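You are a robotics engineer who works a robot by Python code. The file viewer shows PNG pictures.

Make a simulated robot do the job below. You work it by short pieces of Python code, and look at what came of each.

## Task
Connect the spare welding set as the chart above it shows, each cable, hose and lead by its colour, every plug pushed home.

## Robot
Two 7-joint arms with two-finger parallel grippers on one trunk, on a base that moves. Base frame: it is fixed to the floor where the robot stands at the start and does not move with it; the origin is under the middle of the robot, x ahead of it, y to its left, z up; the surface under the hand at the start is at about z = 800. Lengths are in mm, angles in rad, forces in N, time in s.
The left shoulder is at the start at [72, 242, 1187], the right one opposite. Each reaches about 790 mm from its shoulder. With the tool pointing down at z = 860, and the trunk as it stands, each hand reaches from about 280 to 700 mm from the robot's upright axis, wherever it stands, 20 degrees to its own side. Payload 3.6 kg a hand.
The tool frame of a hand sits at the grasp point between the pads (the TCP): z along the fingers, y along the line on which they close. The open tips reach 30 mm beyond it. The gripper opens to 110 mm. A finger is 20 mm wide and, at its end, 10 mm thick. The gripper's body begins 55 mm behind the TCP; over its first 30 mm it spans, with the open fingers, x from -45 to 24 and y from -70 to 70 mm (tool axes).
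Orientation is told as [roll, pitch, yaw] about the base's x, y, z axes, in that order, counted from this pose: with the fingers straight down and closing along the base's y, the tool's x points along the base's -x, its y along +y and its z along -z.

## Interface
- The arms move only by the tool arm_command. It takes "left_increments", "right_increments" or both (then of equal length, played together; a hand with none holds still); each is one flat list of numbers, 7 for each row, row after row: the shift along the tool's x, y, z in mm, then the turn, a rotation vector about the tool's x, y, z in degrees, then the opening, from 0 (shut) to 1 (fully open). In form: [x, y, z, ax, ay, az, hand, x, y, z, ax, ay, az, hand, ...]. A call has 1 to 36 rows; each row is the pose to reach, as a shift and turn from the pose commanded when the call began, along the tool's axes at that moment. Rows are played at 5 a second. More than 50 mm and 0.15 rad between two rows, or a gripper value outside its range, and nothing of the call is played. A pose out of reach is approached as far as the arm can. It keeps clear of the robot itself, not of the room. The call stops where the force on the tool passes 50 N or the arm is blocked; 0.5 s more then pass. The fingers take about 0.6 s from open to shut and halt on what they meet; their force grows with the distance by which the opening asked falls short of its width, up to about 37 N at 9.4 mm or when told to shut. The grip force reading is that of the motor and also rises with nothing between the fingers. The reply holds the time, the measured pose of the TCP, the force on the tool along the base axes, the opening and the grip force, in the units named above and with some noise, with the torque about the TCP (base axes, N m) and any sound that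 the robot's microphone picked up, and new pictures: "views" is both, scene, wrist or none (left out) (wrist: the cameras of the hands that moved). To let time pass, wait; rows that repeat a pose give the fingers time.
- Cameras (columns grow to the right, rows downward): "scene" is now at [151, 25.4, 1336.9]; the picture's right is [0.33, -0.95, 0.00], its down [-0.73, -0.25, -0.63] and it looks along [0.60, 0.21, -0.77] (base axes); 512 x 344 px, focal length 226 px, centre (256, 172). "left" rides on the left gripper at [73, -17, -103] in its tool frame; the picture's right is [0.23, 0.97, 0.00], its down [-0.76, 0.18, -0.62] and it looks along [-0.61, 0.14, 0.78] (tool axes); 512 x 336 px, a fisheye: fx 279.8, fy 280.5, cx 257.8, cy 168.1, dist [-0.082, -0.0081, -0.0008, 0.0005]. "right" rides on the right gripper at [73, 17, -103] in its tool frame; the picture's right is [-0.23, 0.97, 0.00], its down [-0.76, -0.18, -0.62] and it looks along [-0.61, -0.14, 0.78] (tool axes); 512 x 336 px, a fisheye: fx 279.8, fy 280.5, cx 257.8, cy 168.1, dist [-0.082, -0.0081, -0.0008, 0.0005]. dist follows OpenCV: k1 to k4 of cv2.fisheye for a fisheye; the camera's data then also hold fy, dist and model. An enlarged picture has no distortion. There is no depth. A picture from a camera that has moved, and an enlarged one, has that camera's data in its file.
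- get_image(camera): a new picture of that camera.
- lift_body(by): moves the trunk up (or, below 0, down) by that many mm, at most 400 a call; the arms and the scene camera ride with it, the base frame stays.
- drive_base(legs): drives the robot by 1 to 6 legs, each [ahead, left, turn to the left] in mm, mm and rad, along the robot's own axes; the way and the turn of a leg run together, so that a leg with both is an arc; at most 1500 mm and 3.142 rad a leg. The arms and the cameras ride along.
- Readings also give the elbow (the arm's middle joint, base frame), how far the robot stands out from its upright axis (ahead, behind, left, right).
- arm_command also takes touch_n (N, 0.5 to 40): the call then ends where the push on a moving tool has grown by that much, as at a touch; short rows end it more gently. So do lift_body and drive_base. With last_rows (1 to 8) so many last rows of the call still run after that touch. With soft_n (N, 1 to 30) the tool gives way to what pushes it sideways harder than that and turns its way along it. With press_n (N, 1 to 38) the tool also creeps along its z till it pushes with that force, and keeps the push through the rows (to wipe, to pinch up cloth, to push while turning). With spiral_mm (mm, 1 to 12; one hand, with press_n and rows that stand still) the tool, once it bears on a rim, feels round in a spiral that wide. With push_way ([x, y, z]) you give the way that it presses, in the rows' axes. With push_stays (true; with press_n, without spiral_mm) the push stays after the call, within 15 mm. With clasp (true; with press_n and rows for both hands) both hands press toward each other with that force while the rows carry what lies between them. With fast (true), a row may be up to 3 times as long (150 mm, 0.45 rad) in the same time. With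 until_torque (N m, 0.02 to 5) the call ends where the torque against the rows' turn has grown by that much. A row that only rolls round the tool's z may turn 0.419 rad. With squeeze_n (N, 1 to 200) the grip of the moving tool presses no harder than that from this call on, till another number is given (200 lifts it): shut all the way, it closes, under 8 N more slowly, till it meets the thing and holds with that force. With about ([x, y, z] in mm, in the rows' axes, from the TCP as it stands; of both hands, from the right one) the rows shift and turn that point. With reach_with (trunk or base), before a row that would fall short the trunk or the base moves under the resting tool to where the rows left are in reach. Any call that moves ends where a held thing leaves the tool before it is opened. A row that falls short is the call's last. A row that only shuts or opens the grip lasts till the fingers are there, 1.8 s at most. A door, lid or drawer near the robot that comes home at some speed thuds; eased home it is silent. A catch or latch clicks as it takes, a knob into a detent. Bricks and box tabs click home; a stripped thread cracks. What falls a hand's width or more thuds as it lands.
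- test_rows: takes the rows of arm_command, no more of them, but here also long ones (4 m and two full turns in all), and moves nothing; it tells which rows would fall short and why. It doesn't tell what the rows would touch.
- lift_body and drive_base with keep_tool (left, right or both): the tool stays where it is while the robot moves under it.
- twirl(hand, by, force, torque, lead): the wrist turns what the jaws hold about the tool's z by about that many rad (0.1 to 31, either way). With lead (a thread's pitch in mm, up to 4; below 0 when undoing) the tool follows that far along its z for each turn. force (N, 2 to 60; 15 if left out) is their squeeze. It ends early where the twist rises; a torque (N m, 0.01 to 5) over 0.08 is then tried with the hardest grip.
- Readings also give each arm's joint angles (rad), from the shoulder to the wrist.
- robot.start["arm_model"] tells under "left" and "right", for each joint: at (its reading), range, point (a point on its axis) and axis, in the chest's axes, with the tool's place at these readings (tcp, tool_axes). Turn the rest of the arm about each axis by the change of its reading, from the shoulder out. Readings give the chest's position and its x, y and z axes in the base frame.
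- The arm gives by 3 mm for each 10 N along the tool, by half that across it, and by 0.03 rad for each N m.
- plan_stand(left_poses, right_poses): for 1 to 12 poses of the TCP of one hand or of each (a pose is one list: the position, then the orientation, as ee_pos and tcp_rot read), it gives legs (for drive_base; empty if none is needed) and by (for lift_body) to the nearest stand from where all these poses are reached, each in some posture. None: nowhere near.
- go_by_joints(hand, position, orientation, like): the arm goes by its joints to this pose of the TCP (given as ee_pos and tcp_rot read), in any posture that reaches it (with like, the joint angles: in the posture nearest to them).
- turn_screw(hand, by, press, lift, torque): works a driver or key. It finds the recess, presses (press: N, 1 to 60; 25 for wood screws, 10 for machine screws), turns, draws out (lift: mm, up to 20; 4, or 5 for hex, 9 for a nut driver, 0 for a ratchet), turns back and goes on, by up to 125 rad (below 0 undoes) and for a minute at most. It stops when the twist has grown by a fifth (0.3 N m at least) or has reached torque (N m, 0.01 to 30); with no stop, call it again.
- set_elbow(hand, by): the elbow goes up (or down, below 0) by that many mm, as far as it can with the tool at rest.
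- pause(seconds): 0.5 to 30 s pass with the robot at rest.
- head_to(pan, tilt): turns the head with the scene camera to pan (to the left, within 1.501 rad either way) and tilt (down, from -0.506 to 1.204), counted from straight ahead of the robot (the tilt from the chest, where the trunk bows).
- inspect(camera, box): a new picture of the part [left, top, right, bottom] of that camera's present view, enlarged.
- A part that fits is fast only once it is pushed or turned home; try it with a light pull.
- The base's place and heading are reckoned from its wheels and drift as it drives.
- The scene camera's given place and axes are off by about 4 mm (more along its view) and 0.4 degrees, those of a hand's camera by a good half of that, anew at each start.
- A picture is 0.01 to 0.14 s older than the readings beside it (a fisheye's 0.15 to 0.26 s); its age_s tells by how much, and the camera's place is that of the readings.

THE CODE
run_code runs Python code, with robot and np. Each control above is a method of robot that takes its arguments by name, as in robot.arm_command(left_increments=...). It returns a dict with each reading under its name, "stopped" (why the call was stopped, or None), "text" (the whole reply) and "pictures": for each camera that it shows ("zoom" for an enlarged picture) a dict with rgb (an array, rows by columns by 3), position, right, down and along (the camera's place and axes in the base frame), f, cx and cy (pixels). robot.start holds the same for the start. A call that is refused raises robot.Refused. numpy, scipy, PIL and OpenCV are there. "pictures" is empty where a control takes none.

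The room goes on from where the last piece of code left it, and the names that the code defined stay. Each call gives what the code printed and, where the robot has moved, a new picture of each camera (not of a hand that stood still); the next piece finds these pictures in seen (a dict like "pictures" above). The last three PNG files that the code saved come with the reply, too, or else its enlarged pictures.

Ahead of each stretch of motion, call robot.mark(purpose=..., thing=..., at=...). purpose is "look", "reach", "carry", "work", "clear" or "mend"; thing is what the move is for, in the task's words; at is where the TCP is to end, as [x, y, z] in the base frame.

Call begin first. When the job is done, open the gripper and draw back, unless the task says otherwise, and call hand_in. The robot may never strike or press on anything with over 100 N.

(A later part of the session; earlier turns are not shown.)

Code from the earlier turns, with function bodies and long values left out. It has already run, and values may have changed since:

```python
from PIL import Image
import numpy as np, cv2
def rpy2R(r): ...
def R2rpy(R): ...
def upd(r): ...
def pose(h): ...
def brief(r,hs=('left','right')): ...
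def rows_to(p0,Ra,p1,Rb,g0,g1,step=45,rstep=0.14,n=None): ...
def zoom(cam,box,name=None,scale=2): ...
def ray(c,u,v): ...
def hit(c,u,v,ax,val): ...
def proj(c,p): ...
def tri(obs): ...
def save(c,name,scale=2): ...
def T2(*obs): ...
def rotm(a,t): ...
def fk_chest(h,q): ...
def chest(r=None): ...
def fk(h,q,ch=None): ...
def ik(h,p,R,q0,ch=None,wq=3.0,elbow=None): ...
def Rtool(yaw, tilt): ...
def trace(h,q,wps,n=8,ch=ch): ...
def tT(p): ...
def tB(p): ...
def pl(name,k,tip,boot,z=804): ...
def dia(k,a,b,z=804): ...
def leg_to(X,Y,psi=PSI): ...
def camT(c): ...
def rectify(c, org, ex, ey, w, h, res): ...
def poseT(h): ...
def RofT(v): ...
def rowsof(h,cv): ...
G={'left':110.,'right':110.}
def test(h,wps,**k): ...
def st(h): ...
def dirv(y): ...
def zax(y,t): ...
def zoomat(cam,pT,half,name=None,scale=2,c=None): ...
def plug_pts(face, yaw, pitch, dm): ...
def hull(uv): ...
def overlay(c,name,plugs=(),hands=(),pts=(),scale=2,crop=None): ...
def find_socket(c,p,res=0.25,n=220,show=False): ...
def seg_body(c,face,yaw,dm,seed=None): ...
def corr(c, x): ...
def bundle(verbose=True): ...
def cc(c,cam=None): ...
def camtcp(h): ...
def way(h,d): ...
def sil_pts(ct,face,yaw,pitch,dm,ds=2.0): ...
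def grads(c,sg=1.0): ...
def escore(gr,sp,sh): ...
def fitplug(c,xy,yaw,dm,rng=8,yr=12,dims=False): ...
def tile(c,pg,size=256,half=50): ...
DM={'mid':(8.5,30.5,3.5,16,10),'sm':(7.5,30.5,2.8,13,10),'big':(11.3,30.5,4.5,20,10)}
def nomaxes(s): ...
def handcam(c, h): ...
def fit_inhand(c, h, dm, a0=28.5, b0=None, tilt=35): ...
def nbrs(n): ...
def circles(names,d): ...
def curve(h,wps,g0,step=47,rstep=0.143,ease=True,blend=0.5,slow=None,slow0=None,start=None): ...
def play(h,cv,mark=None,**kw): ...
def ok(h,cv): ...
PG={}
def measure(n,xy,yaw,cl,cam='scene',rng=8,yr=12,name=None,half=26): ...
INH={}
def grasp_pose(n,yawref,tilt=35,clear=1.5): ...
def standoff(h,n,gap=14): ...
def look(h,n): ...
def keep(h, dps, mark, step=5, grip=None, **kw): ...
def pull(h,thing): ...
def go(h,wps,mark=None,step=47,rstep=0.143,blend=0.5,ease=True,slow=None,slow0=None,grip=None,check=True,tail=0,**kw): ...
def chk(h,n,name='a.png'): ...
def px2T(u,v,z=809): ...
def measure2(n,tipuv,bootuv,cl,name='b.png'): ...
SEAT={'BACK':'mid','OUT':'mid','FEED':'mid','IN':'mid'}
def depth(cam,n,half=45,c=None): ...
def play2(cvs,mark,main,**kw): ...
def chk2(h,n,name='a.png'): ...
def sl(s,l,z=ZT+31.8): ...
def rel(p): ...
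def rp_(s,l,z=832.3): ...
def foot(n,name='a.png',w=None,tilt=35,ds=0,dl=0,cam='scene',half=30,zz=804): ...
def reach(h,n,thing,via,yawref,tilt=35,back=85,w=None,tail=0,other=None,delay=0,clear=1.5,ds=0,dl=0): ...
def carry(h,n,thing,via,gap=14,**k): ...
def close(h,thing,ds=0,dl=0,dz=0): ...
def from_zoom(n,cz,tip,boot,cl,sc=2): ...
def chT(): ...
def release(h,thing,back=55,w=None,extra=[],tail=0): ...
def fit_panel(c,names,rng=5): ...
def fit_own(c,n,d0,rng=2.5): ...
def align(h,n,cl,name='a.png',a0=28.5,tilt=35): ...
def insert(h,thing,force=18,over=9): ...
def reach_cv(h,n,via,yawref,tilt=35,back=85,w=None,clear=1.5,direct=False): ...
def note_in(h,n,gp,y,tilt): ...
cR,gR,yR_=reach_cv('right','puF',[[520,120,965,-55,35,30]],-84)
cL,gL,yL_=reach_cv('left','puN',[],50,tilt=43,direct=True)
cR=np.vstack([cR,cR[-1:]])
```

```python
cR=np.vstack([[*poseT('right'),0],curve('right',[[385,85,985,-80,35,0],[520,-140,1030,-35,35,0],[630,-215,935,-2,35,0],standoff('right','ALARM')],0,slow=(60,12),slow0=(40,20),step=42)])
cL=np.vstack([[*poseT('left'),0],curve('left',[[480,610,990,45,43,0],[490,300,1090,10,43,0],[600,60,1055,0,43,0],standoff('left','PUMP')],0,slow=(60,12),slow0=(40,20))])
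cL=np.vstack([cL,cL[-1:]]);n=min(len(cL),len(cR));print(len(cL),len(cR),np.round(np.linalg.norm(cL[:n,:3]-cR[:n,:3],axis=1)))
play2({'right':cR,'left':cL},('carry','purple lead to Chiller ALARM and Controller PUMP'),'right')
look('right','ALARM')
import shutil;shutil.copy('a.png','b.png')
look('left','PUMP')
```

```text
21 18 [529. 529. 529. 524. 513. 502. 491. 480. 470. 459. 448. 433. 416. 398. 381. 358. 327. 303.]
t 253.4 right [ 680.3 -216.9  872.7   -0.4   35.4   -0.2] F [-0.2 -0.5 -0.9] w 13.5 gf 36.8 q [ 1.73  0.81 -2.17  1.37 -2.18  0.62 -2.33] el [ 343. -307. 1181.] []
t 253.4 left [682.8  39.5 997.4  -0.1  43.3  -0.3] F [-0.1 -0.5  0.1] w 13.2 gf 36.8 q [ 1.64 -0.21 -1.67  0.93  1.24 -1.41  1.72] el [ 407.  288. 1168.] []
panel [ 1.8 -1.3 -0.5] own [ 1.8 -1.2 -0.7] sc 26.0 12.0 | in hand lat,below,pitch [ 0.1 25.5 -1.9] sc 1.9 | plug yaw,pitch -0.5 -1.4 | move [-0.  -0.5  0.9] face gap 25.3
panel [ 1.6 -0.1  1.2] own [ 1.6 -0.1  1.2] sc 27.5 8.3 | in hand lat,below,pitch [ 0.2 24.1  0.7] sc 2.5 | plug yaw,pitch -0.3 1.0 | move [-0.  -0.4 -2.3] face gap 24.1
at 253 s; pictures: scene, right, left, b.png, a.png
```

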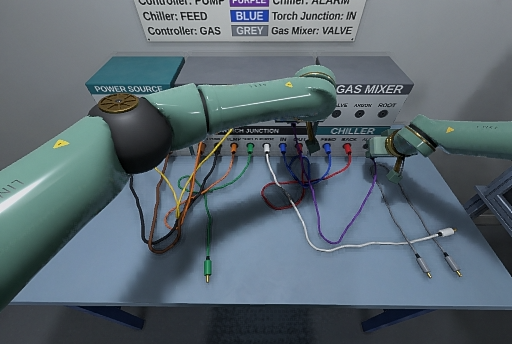

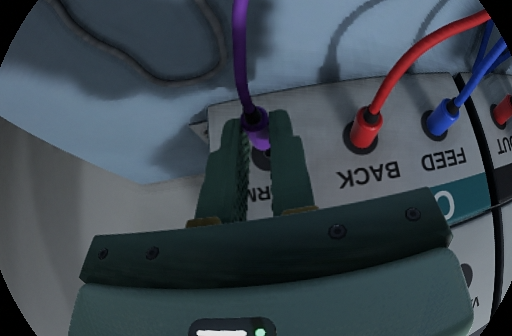

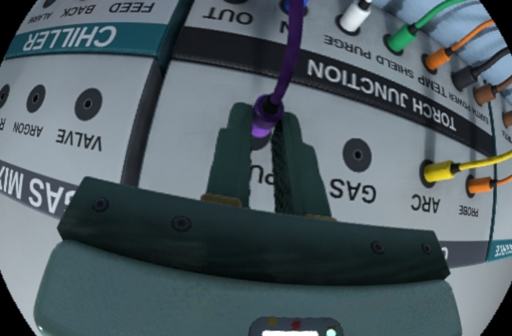

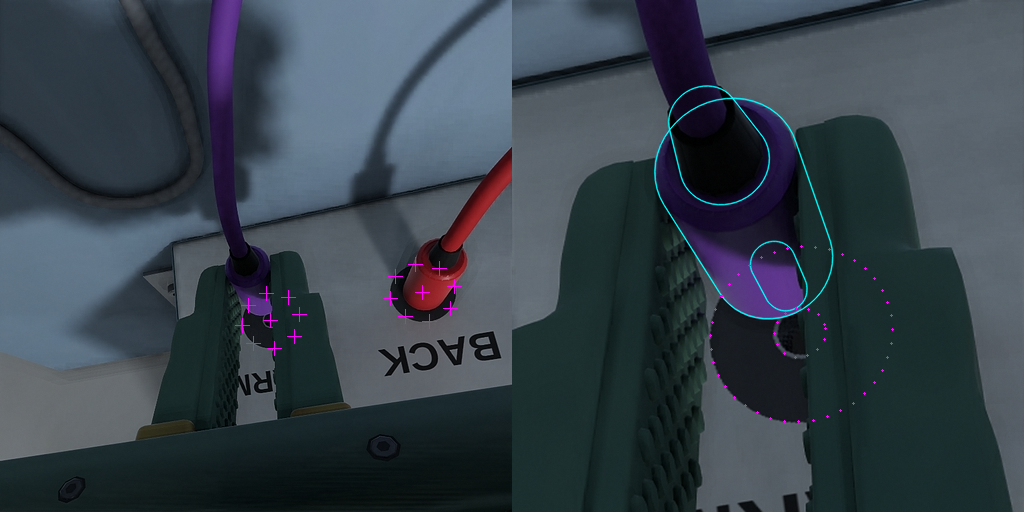

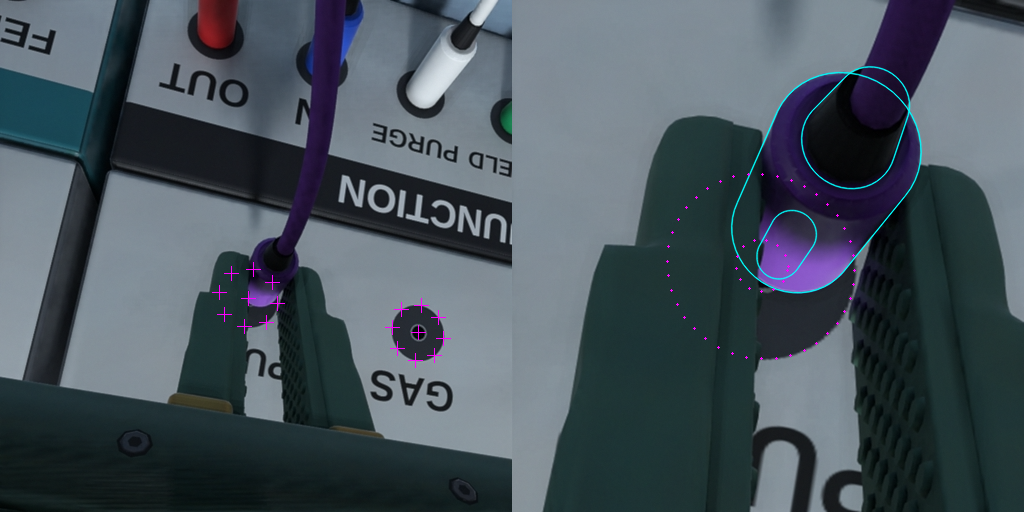

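```python
if insert('right','purple plug in Chiller ALARM') and pull('right','purple plug'):
    SEAT['ALARM']='sm'
    look('left','PUMP')
```

```text
t 255.9 right [ 702.4 -216.   874.6   -0.4   34.7   -0.1] F [-4.4 -0.7  0.5] w 13.5 gf 37.3 q [ 1.71  0.74 -2.15  1.23 -2.02  0.61 -2.48] el [ 358. -295. 1175.] ['heard: snap', "stopped in row 9 (right hand): the force on the tool changed by as much as was asked; the commanded pose now lies on the row's line, as far along as the tool got"]
went 22.1 of 23.5 True
t 257.1 right [ 702.1 -215.9  874.1   -0.6   35.4   -0.1] F [ 1.5 -0.1 -0.5] w 13.5 gf 36.8 q [ 1.71  0.75 -2.15  1.24 -2.06  0.6  -2.44] el [ 350. -295. 1175.] ["stopped in row 3 (right hand): the force on the tool changed by as much as was asked; the commanded pose now lies on the row's line, as far along as the tool got"]
held moved -0.3
panel [1.8 0.2 1.1] own [1.8 0.2 1.1] sc 27.1 7.0 | in hand lat,below,pitch [ 0.2 24.1  0.7] sc 2.5 | plug yaw,pitch -0.3 0.9 | move [-0.  -2.  -2.3] face gap 23.6
at 257 s; pictures: scene, right, a.png
```

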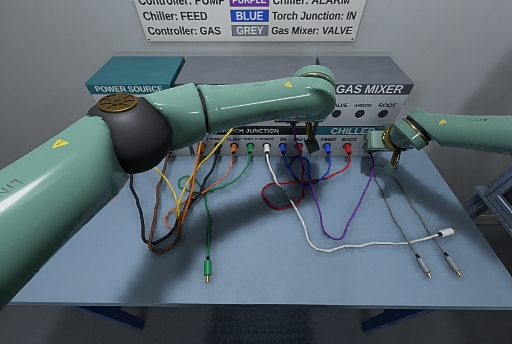

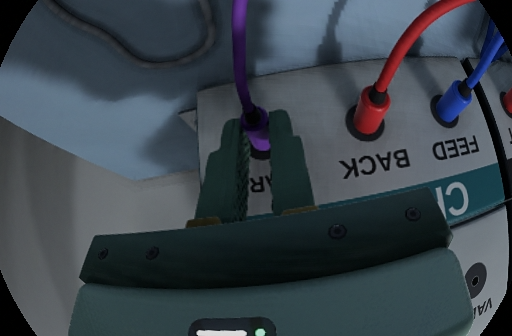

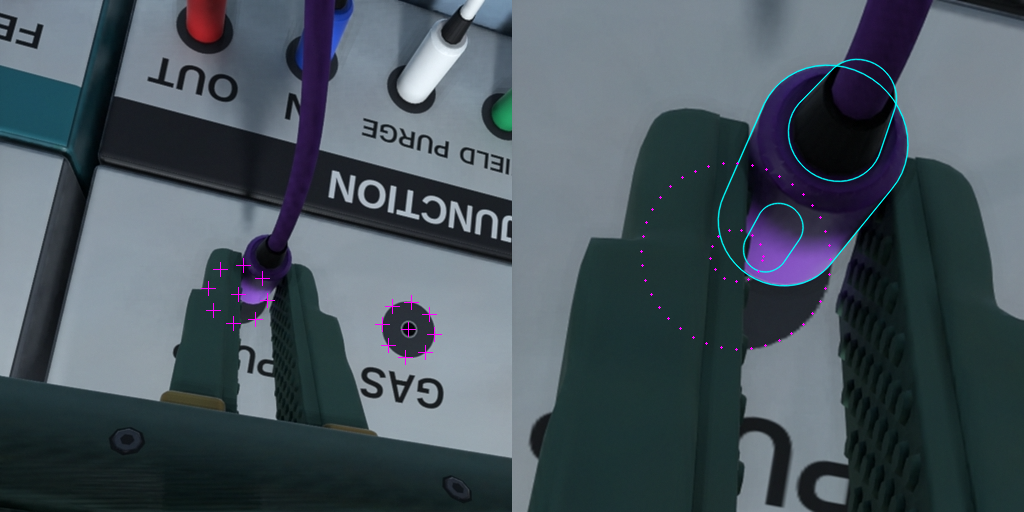

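```python
release('right','purple plug in Chiller ALARM',tail=1)
look('left','PUMP')
assert np.linalg.norm(INH['left']['e'])<4
if insert('left','purple plug in Controller PUMP') and pull('left','purple plug'):
    SEAT['PUMP']='sm'
    release('left','purple plug in Controller PUMP')
    ts=[depth('left','PUMP'),depth('right','ALARM'),measure2('grR',(209,282),(208,257),'mid',None)[32:288,32:288]]
    Image.fromarray(np.hstack(ts)).save('b.png')
```

```text
t 258.7 right [ 669.1 -216.3  918.9   -0.5   34.9   -0.1] F [ 0.7 -0.3  0.1] w 25.4 gf 0.0 q [ 1.86  0.87 -2.18  1.49 -2.16  0.73 -2.39] el [ 325. -327. 1208.] []
panel [2.  0.2 0.8] own [2.  0.3 0.8] sc 27.1 7.1 | in hand lat,below,pitch [ 0.2 24.1  0.7] sc 2.5 | plug yaw,pitch -0.3 0.9 | move [-0.  -1.8 -2.5] face gap 24.0
t 261.0 left [706.6  38.9 995.9  -0.2  41.1  -0.1] F [-6.4  1.1  0.9] w 13.2 gf 36.8 q [ 1.62 -0.31 -1.62  0.65  1.26 -1.32  1.51] el [ 394.  259. 1165.] ['heard: snap', "stopped in row 8 (left hand): the force on the tool changed by as much as was asked; the commanded pose now lies on the row's line, as far along as the tool got"]
went 22.5 of 22.2 True
t 262.2 left [706.4  39.3 995.5  -0.4  41.7  -0.2] F [ 2.8 -2.2 -1.8] w 13.2 gf 36.9 q [ 1.62 -0.29 -1.62  0.69  1.25 -1.32  1.53] el [ 396.  267. 1164.] ["stopped in row 3 (left hand): the force on the tool changed by as much as was asked; the commanded pose now lies on the row's line, as far along as the tool got"]
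held moved -0.2
t 264.2 left [ 668.    38.2 1037.4    0.1   41.6   -0.2] F [ 0.2 -0.2 -0.3] w 25.0 gf 0.0 q [ 1.69 -0.19 -1.58  1.01  1.32 -1.56  1.75] el [ 408.  297. 1185.] []
PUMP gap 0.25 sc 3.6 shift 0.0 0.8
ALARM gap 0.50 sc 3.2 shift 0.8 -0.2
grR [354.4 249.9 809. ] yaw -172.7 sc 3.05
grR [354.5 249.9 809. ] yaw -172.7 sc 2.95
at 264 s; pictures: scene, right, left, a.png, b.png
```

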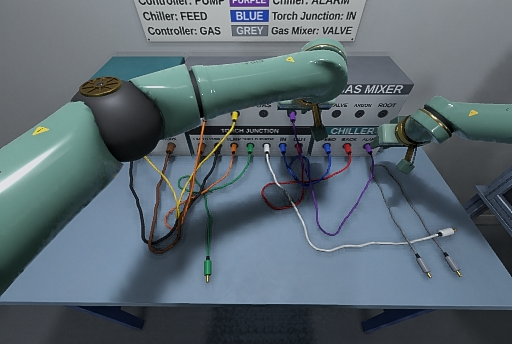

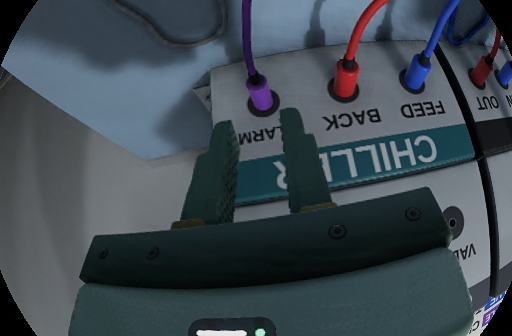

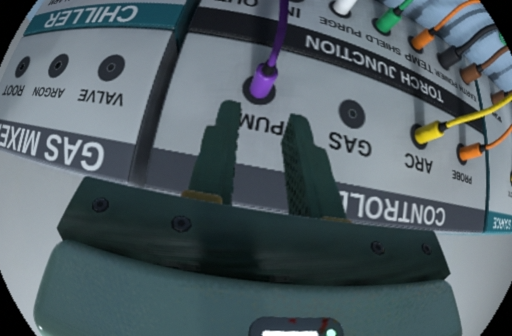

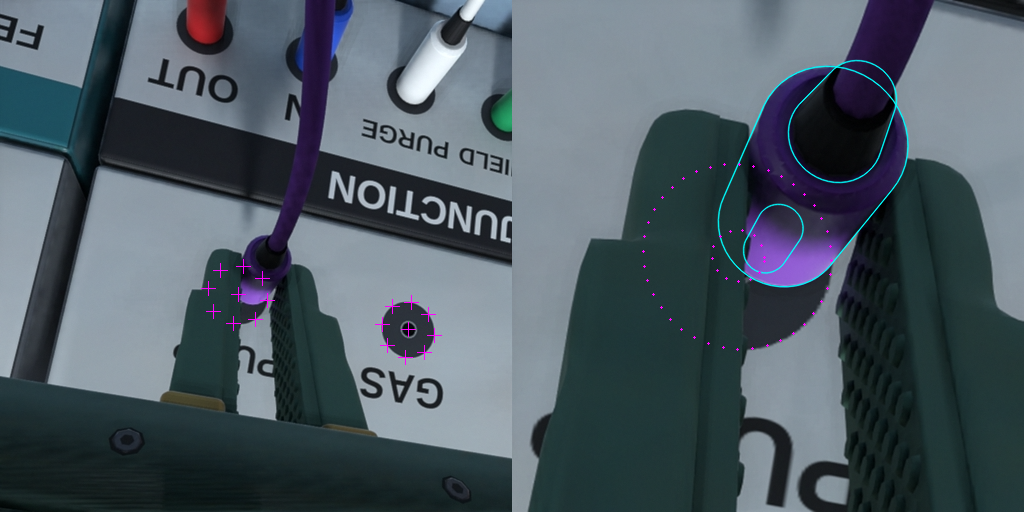

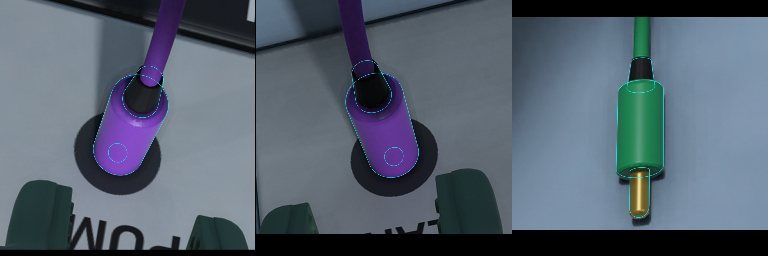

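```python
z=zoomat('scene',[610,300,810],32,'a.png');z2=zoomat('scene',[440,-300,805],45,'b.png')
```

```text
at 264 s; pictures: a.png, b.png
```

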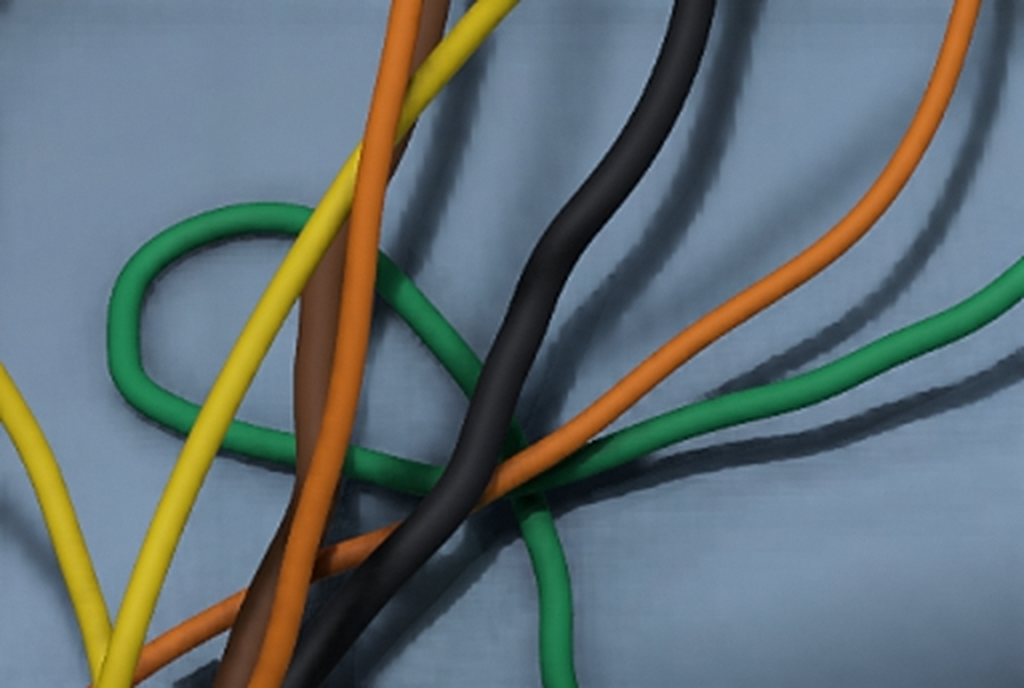

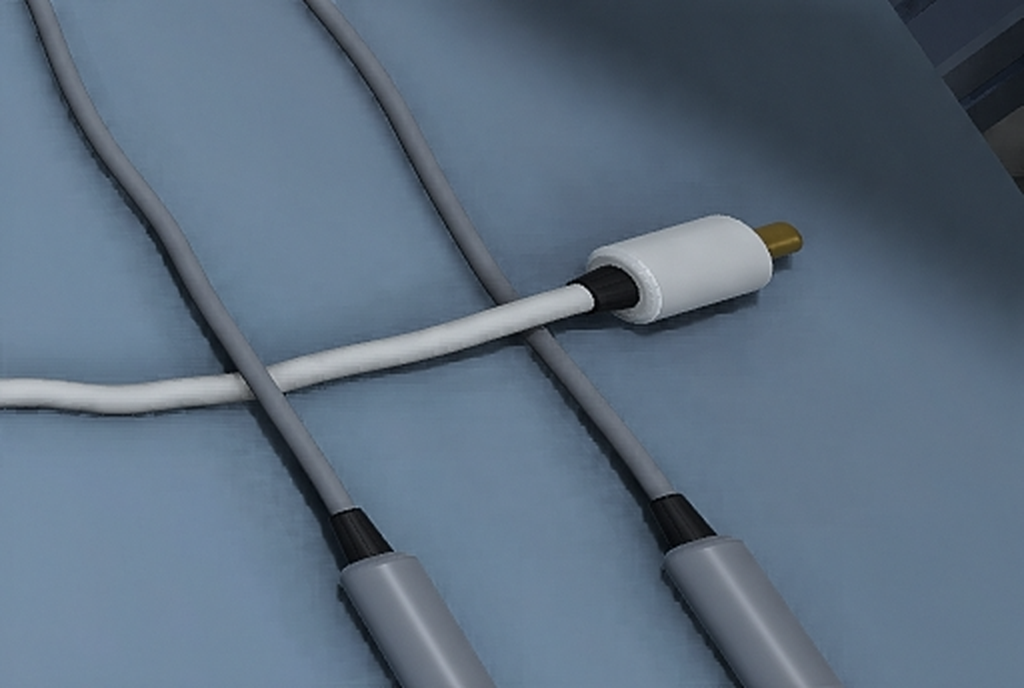

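```python
reach('right','grR','green hose, second plug',[[580,-170,1010,-40,35,32],[470,130,1000,-140,35,32]],-173,tail=1,other=[[570,170,1110,0,35,40],[470,580,1110,0,12,80]])
chk2('right','grR')
```

```text
t 269.6 right [ 382.4  253.6  832.7 -172.7   35.     0.1] F [ 0.3  1.1 -0.3] w 31.2 gf 0.0 q [ 1.22 -0.29 -1.56  0.87 -2.21  2.08  0.35] el [ 366.   13. 1053.] []
t 269.6 left [ 473.   580.5 1110.8   -0.3   12.1    0.1] F [-0.7 -0.4 -0.2] w 80.3 gf 0.1 q [ 1.88  1.43 -1.4   1.91  2.31 -2.08  1.18] el [ 177.  689. 1209.] []
along 28.1 lat 0.0 below 23.7
at 270 s; pictures: scene, right, left, a.png
```

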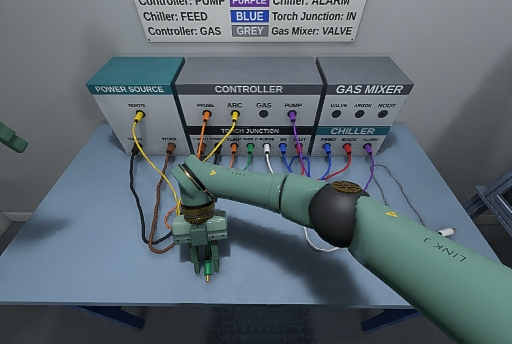

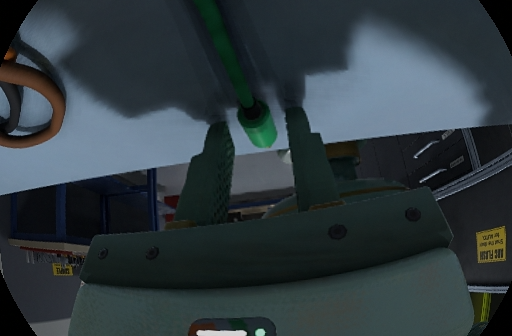

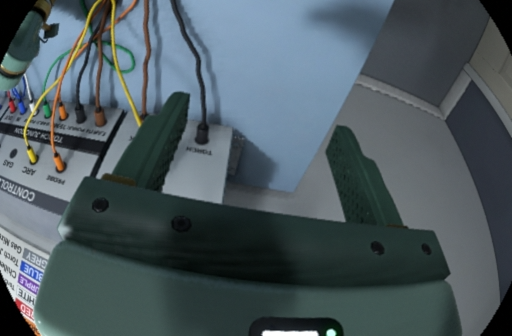

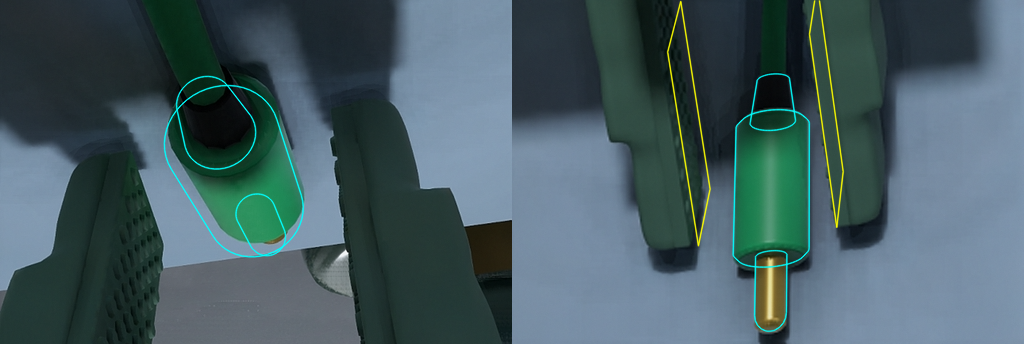

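```python
close('right','green hose, second plug',ds=-1,dz=-1)
carry('right','ARGON','green hose to Gas Mixer ARGON',[[400,225,930,-168,35,0],[490,0,1010,-90,35,0],[625,-145,1020,-3,35,0]]);
```

```text
t 270.3 right [ 384.6  254.4  832.8 -172.9   35.1   -0. ] F [-0.4 -0.4  0.2] w 15.4 gf 37.1 q [ 1.22 -0.3  -1.57  0.85 -2.2   2.08  0.33] el [ 364.   16. 1058.] []
t 275.7 right [ 677.8 -151.5  994.    -0.6   35.1   -0.2] F [-0.7  0.4 -0.5] w 15.4 gf 37.2 q [ 2.01  0.78 -2.15  1.58 -2.15  0.94 -2.37] el [ 345. -304. 1247.] []
panel [ 1.2 -1.   0.2] own [ 1.2 -1.3  0. ] sc 55.3 12.2 | in hand lat,below,pitch [-0.2 24.5  1.1] sc 2.0 | plug yaw,pitch -0.7 1.2 | move [-0.  -0.3  0.3] face gap 29.7
at 276 s; pictures: scene, right, a.png
```

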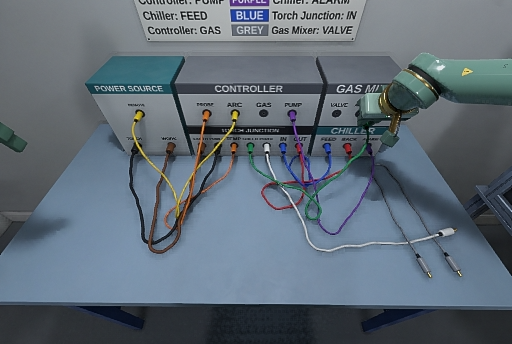

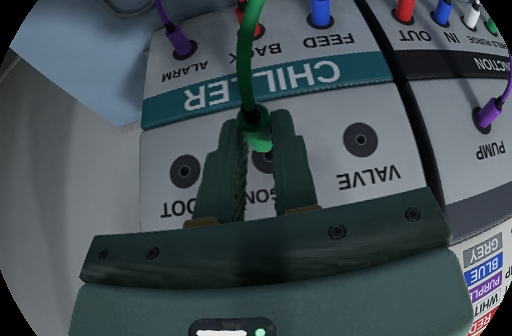

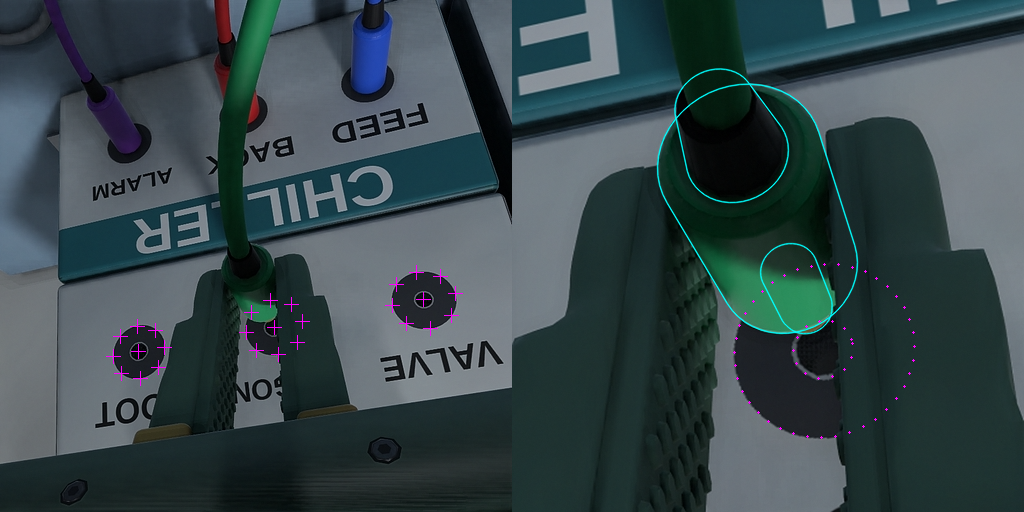

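```python
if insert('right','green plug in Gas Mixer ARGON') and pull('right','green plug'):
    SEAT['ARGON']='mid'
    release('right','green plug in Gas Mixer ARGON')
    ts=[depth('right','ARGON'),measure2('gyL',(431,277),(416,254),'sm',None)[32:288,32:288]]
    Image.fromarray(np.hstack([foot('gyL',None),np.vstack(ts)])).save('b.png')
```

```text
t 278.7 right [ 709.  -150.6  995.3   -0.4   32.3   -0.1] F [-5.7 -0.8  1.4] w 15.4 gf 37.1 q [ 1.96  0.69 -2.11  1.37 -1.97  0.95 -2.57] el [ 361. -278. 1241.] ['heard: snap', "stopped in row 10 (right hand): the force on the tool changed by as much as was asked; the commanded pose now lies on the row's line, as far along as the tool got"]
went 30.1 of 27.9 True
t 280.1 right [ 707.7 -150.3  994.6   -0.5   33.3   -0.1] F [ 2.   0.4 -1.4] w 15.4 gf 37.3 q [ 1.97  0.7  -2.11  1.4  -2.    0.94 -2.54] el [ 361. -278. 1243.] ["stopped in row 4 (right hand): the force on the tool changed by as much as was asked; the commanded pose now lies on the row's line, as far along as the tool got"]
held moved -1.3
t 281.5 right [ 676.5 -151.5 1042.7   -0.4   32.8   -0. ] F [-0.6 -0.2  0.4] w 27.3 gf 0.1 q [ 2.1   0.78 -2.13  1.56 -2.01  1.05 -2.54] el [ 335. -303. 1268.] []
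ARGON gap 0.75 sc 2.0 shift -0.2 4.5
gyL [ 360.5 -245.   808. ] yaw -172.5 sc 2.39
gyL [ 360.7 -245.1  808. ] yaw -172.3 sc 2.38
at 281 s; pictures: scene, right, b.png
```

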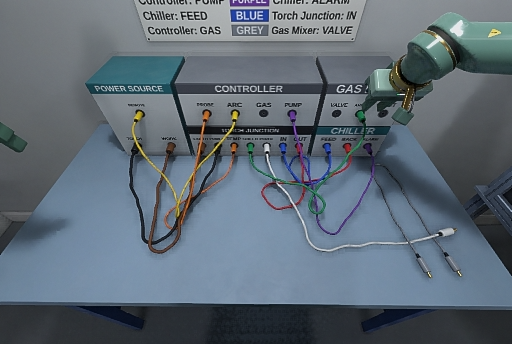

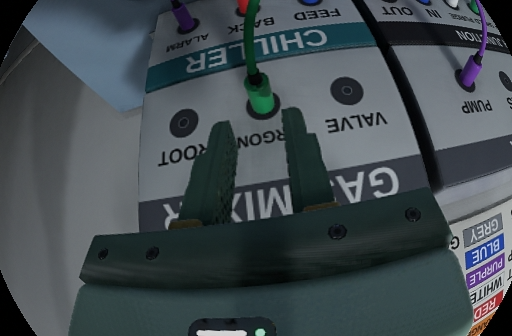

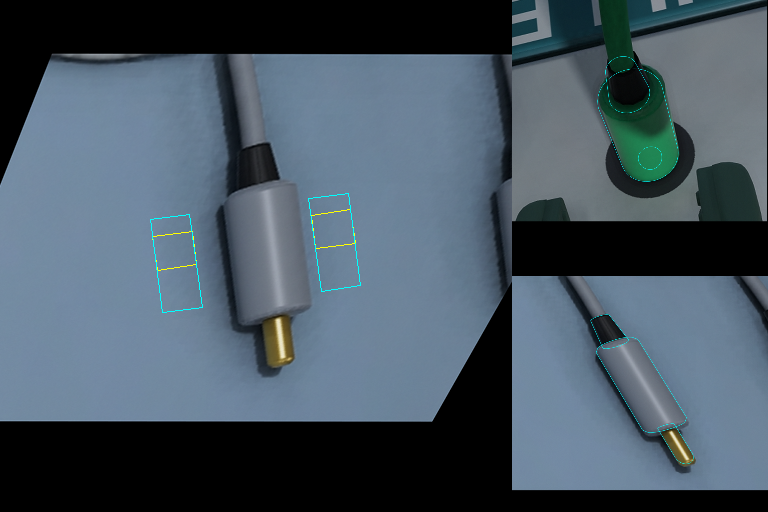

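```python
PG['gyL']=(PG['gyL'][0]+dirv(-82)*1.2,PG['gyL'][1],'sm')
reach('right','gyL','grey lead, first plug',[[560,-220,1020,-80,35,30]],-172,tail=1)
chk2('right','gyL')
```

```text
t 286.6 right [ 391.9 -242.7  829.1 -172.4   35.     0.1] F [ 0.7 -0.2  0.6] w 29.6 gf 0.1 q [ 1.57  1.   -2.05  1.61 -1.98  1.85 -0.15] el [ 292. -350. 1150.] []
along 31.2 lat -0.6 below 21.1
at 287 s; pictures: scene, right, a.png
```

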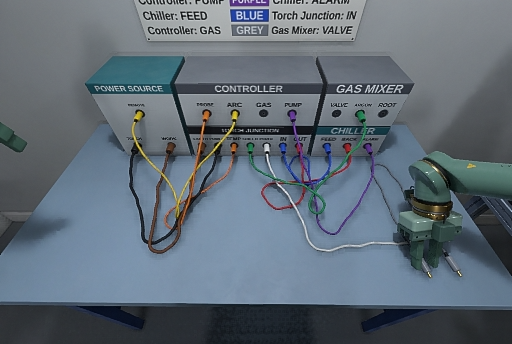

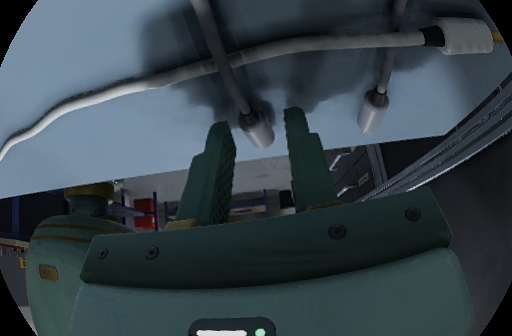

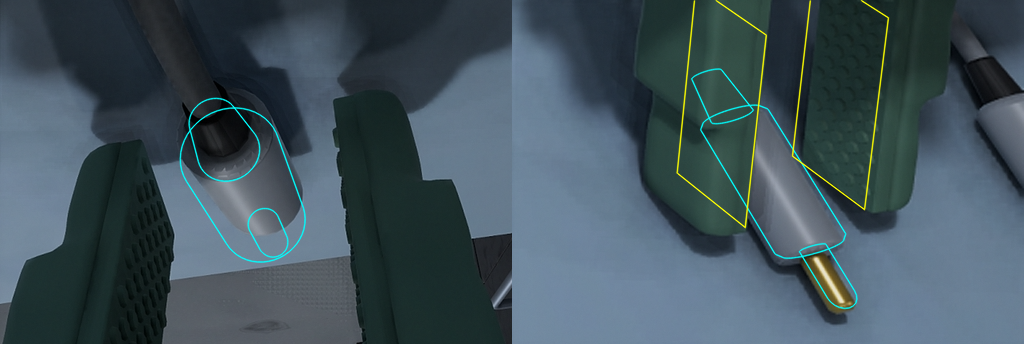

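```python
INH['right']['b']=24.0
carry('right','GAS','grey lead to Controller GAS',[[415,-235,950,-168,35,0],[530,-70,1050,-85,35,0],[620,110,1030,-3,35,0]]);
```

```text
t 292.6 right [678.9 120.8 997.3  -0.5  34.8   0.6] F [-0.2 -0.3  0. ] w 13.0 gf 36.9 q [ 1.91  0.12 -2.    1.3  -2.22  1.2  -2.1 ] el [ 418. -112. 1238.] []
panel [ 1.2  0.2 -0.3] own [ 1.2 -0.2 -0.5] sc 39.4 9.5 | in hand lat,below,pitch [-0.3 24.9 -2.4] sc 2.0 | plug yaw,pitch -0.2 -2.5 | move [-0.  -1.4 -2.4] face gap 30.0
at 293 s; pictures: scene, right, a.png
```

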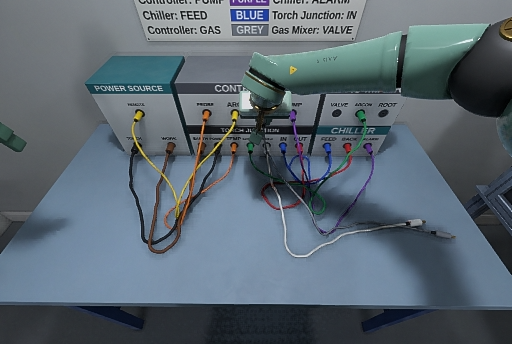

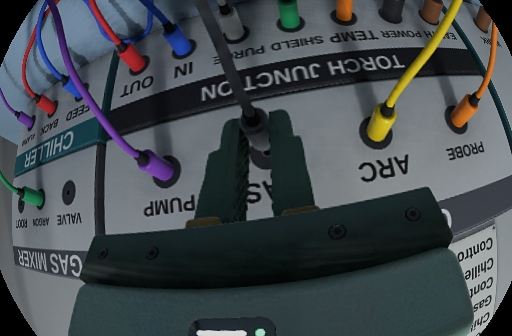

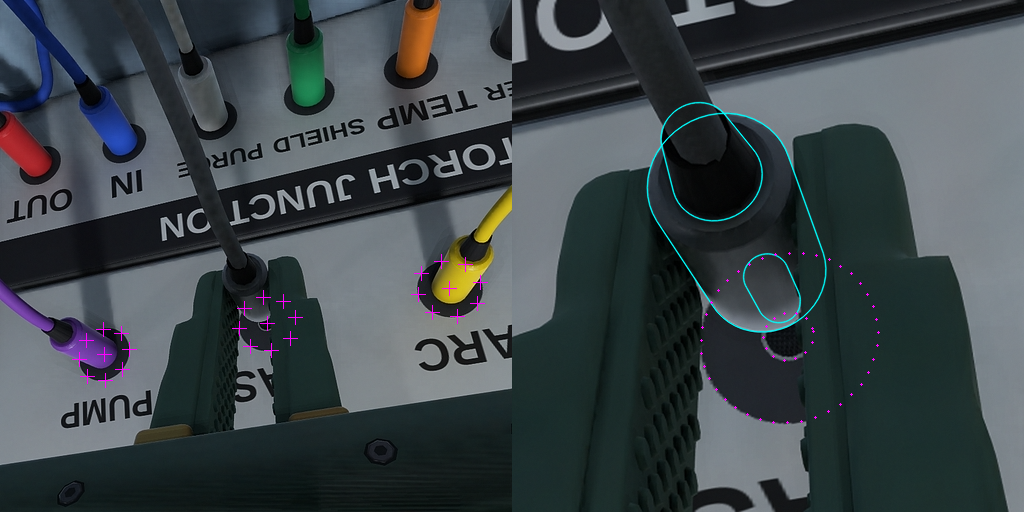

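```python
if insert('right','grey plug in Controller GAS') and pull('right','grey plug'):
    SEAT['GAS']='sm'
    release('right','grey plug in Controller GAS')
    t=depth('right','GAS')
    z=zoomat('scene',[470,-230,805],80,'a.png')
```

```text
t 295.4 right [707.8 118.4 994.7  -0.8  34.5   0.4] F [-6.  -1.5  0.5] w 13.0 gf 36.5 q [ 1.87  0.06 -1.99  1.11 -2.15  1.17 -2.23] el [ 417.  -95. 1224.] ['heard: snap', "stopped in row 10 (right hand): the force on the tool changed by as much as was asked; the commanded pose now lies on the row's line, as far along as the tool got"]
went 28.9 of 28.2 True
t 296.7 right [707.5 118.1 994.2  -0.2  35.2   0.2] F [ 1.1 -0.3 -0.2] w 13.0 gf 36.7 q [ 1.87  0.07 -2.    1.14 -2.17  1.16 -2.2 ] el [ 419. -103. 1229.] ["stopped in row 4 (right hand): the force on the tool changed by as much as was asked; the commanded pose now lies on the row's line, as far along as the tool got"]
held moved -0.4
t 298.0 right [ 674.9  118.5 1039.7   -0.3   34.7    0.2] F [ 0.8 -0.8 -0.7] w 25.2 gf 0.0 q [ 2.    0.13 -1.98  1.33 -2.16  1.25 -2.15] el [ 412. -116. 1263.] []
GAS gap 0.75 sc 2.8 shift -2.0 -0.2
at 298 s; pictures: scene, right, a.png
```

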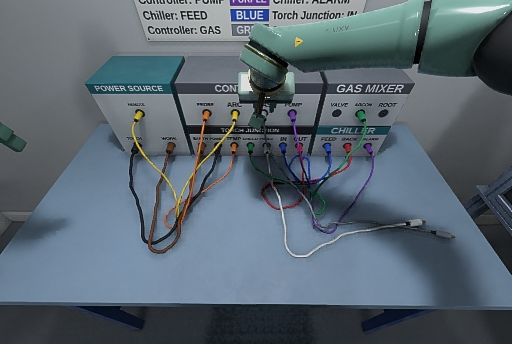

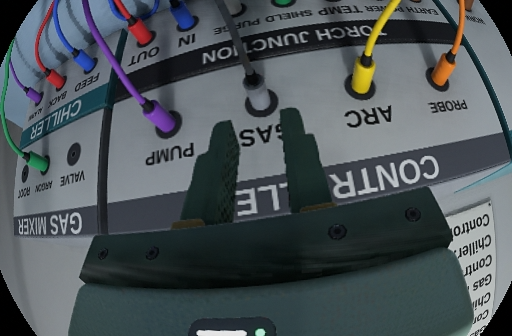

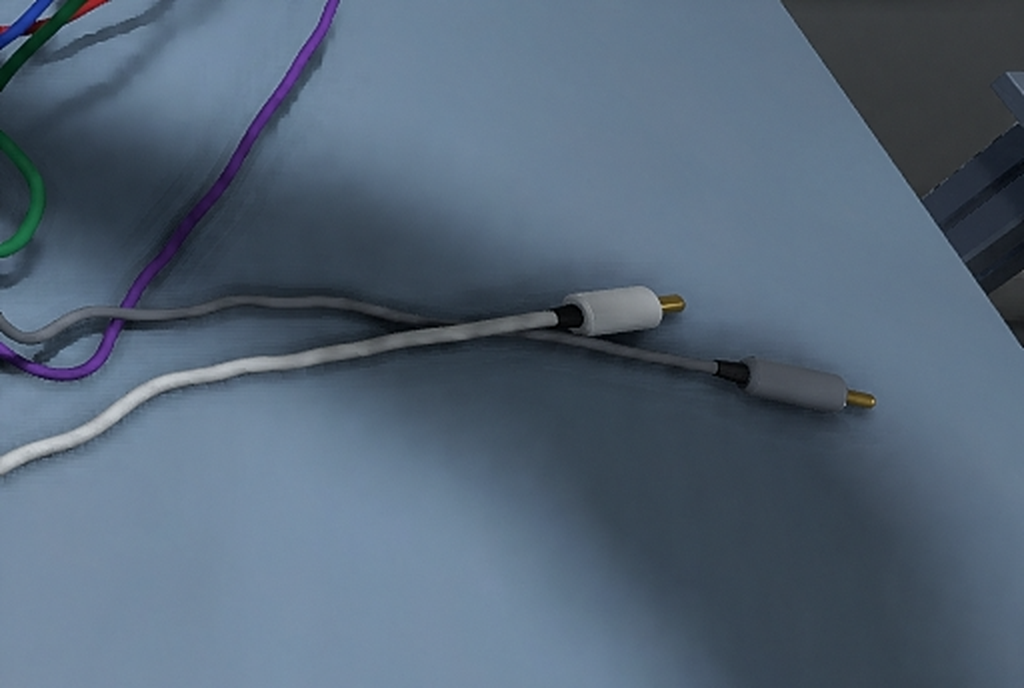

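```python
cz=cc(z)
t1=from_zoom('whN',cz,(685,302),(554,319),'mid');t2=from_zoom('gyR',cz,(877,402),(716,369),'sm')
Image.fromarray(np.hstack([foot('whN',None,w=26),foot('gyR',None),np.vstack([t1[32:288,32:288],t2[32:288,32:288]])])).save('a.png')
```

```text
whN [ 484.4 -285.6  809. ] yaw -82.9 sc 2.59
gyR [ 447.  -342.5  808. ] yaw -105.2 sc 2.08
at 298 s; pictures: a.png
```

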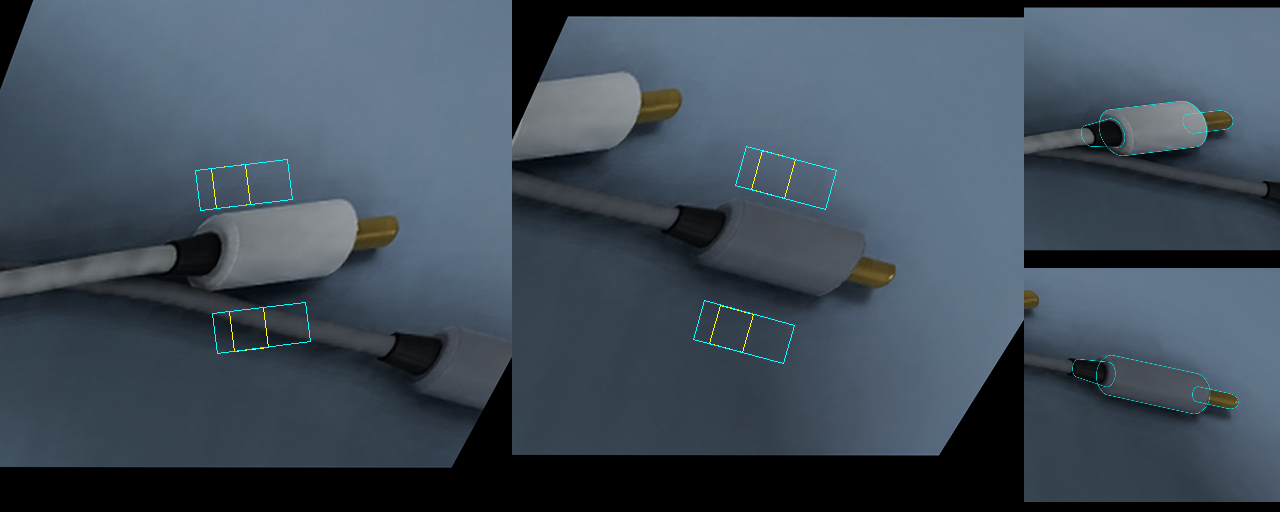

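```python
fW,yW,_=PG['whN']
def slW(s,l,z=832.3):
    p=fW+dirv(yW)*s+dirv(yW+90)*l;p[2]=z;return p
g0=slW(3,3.5)
go('right',[[560,-20,1060,-40,35,25],[*(g0-zax(yW,35)*110+[0,-25,0]),yW,35,22],[*g0,yW,35,22]],mark=('reach','white hose, second plug'),slow=(70,10),tail=1)
c=handcam(zoomat('right',slW(-5,-5,808),70),'right')
overlay(c,'a.png',[(fW,yW,0,DM['mid']),(*PG['gyR'][:2],0,DM['sm'])],scale=1.5);
```

```text
t 301.4 right [ 487.8 -287.9  833.6  -83.1   35.1    0.1] F [-0.4  0.8  0. ] w 21.8 gf 0.0 q [ 1.83  0.86 -2.43  1.78 -2.55  1.54 -0.99] el [ 328. -325. 1193.] []
at 301 s; pictures: scene, right, a.png
```

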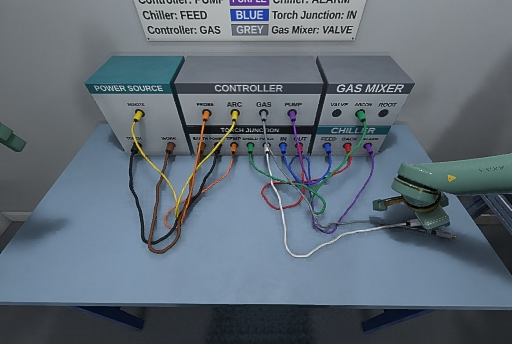

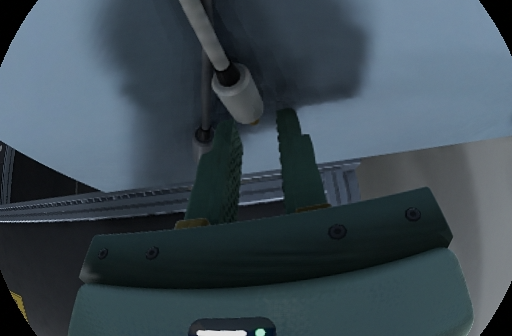

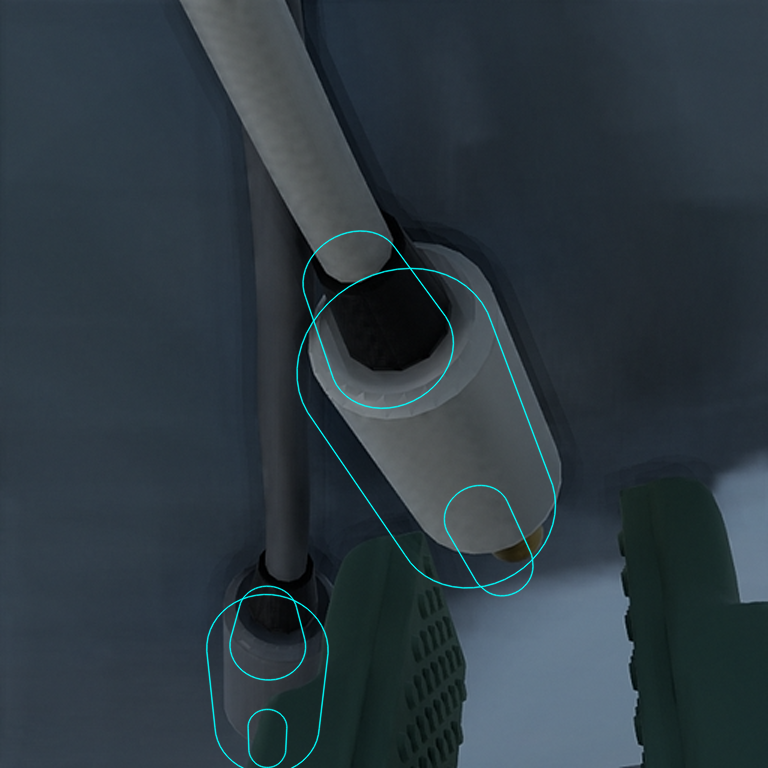

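```python
v=poseT('right');zz=v[2]-2.6
r=go('right',[[*slW(3,1,zz),yW,35,27],[*slW(1,-8.5,zz),yW,35,43],[*slW(-17,-7,zz),yW,35,41],[*slW(-29.5,-2.5,zz),yW,35,33]],mark=('work','brush the grey lead aside'),step=4.8,touch_n=8,tail=1)
c=handcam(zoomat('right',slW(-15,-5,808),70),'right')
overlay(c,'a.png',[(fW,yW,0,DM['mid'])],scale=1.5);
z=zoomat('scene',[470,-290,805],30,'b.png',scale=1)
```

```text
t 303.6 right [ 477.8 -267.7  829.4  -83.2   35.2    0.2] F [0.9 0.6 2.2] w 34.1 gf 0.0 q [ 1.81  0.84 -2.41  1.83 -2.59  1.6  -0.95] el [ 331. -322. 1187.] ["stopped in row 9 (right hand): the force on the tool changed by as much as was asked; the commanded pose now lies on the row's line, as far along as the tool got"]
at 304 s; pictures: scene, right, a.png, b.png
```

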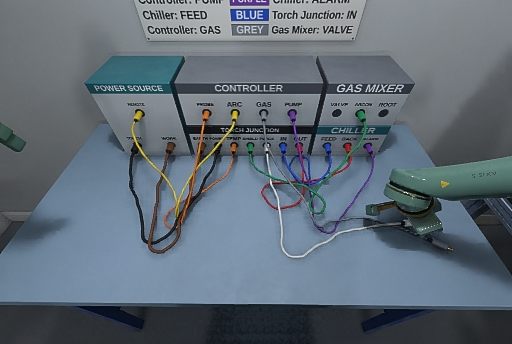

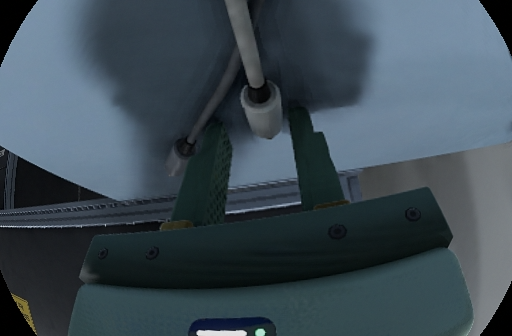

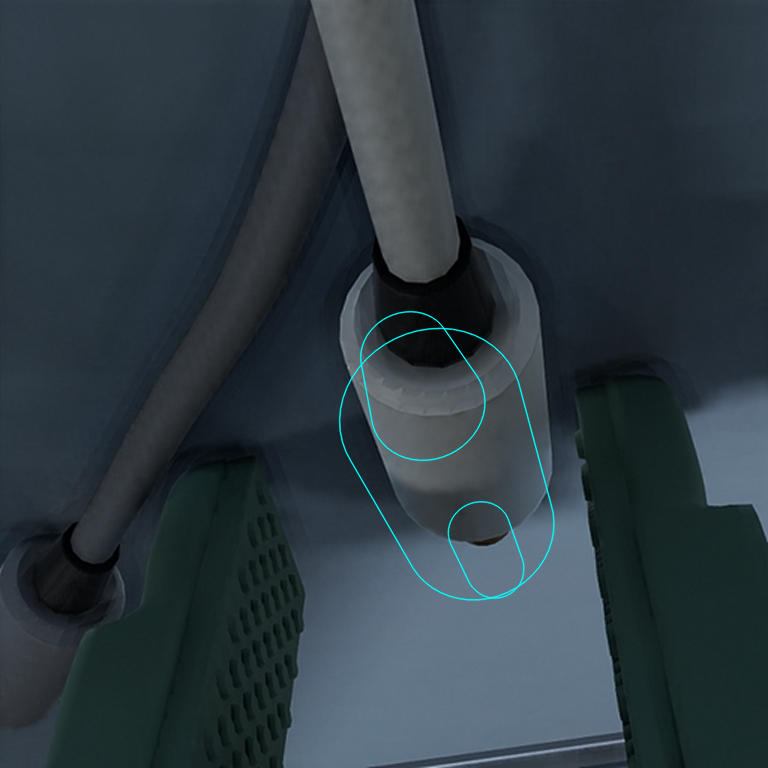

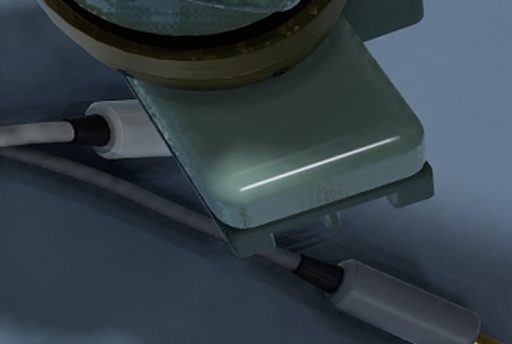

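```python
f1,y1,sc1,_=fitplug(c,fW-dirv(yW)*10,-88,DM['mid'],rng=9,yr=8);print(f1,y1,sc1)
cs=cc(z);pr=tT(hit(cs,104,128,2,809));pb=tT(hit(cs,76,132,2,809));print(pr,pb,pr+dirv(y1)*30.5)
v=poseT('right');print((f1-v[:3])@dirv(v[3]),(f1-v[:3])@dirv(v[3]+90))
overlay(c,'a.png',[(f1,y1,0,DM['mid'])],scale=1);overlay(cs,'b.png',[(f1,y1,0,DM['mid'])],scale=1);
```

```text
[ 484.288 -268.725  809.   ] -87.33836809700051 1.5640100697606827
[ 482.234 -243.889  809.   ] [ 480.903 -234.819  809.   ] [ 483.651 -274.356  809.   ]
1.7607981833123638 6.36039565163412
at 304 s; pictures: a.png, b.png
```

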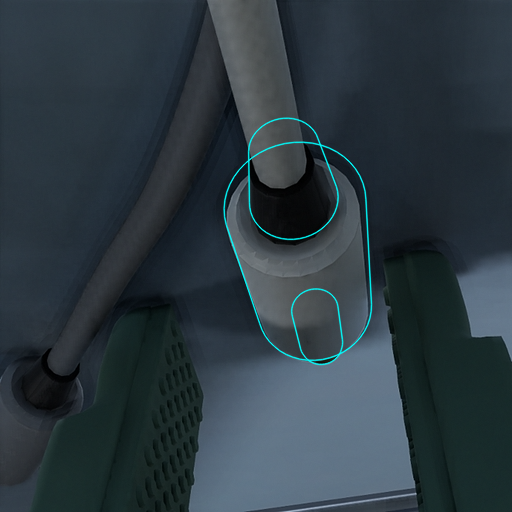

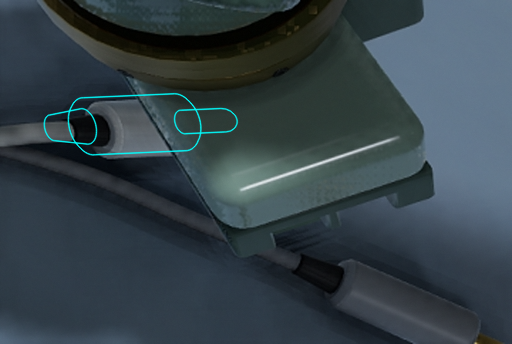

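```python
fW=np.array([483.6,-274.4,809]);yW=-87.0;PG['whN']=(fW,yW,'mid')
for u,w in[(20,150),(80,168),(130,186),(170,206),(210,226),(295,262)]:
    p=tT(hit(cs,u,w,2,803.5))-fW;print(np.round([p@dirv(yW),p@dirv(yW+90)],1))
print((v[:3]-fW)@dirv(yW),(v[:3]-fW)@dirv(yW+90),v)
```

```text
[-55.5  -2.9]
[-40.2  -9.7]
[-28.  -16.3]
[-19.3 -23.3]
[-10.7 -30.2]
[  8.2 -42.5]
-6.970615233432787 -5.477911045971183 [ 477.765 -267.726  829.4    -83.24    35.237    0.172]
at 304 s; pictures: none, as the robot has not moved
```

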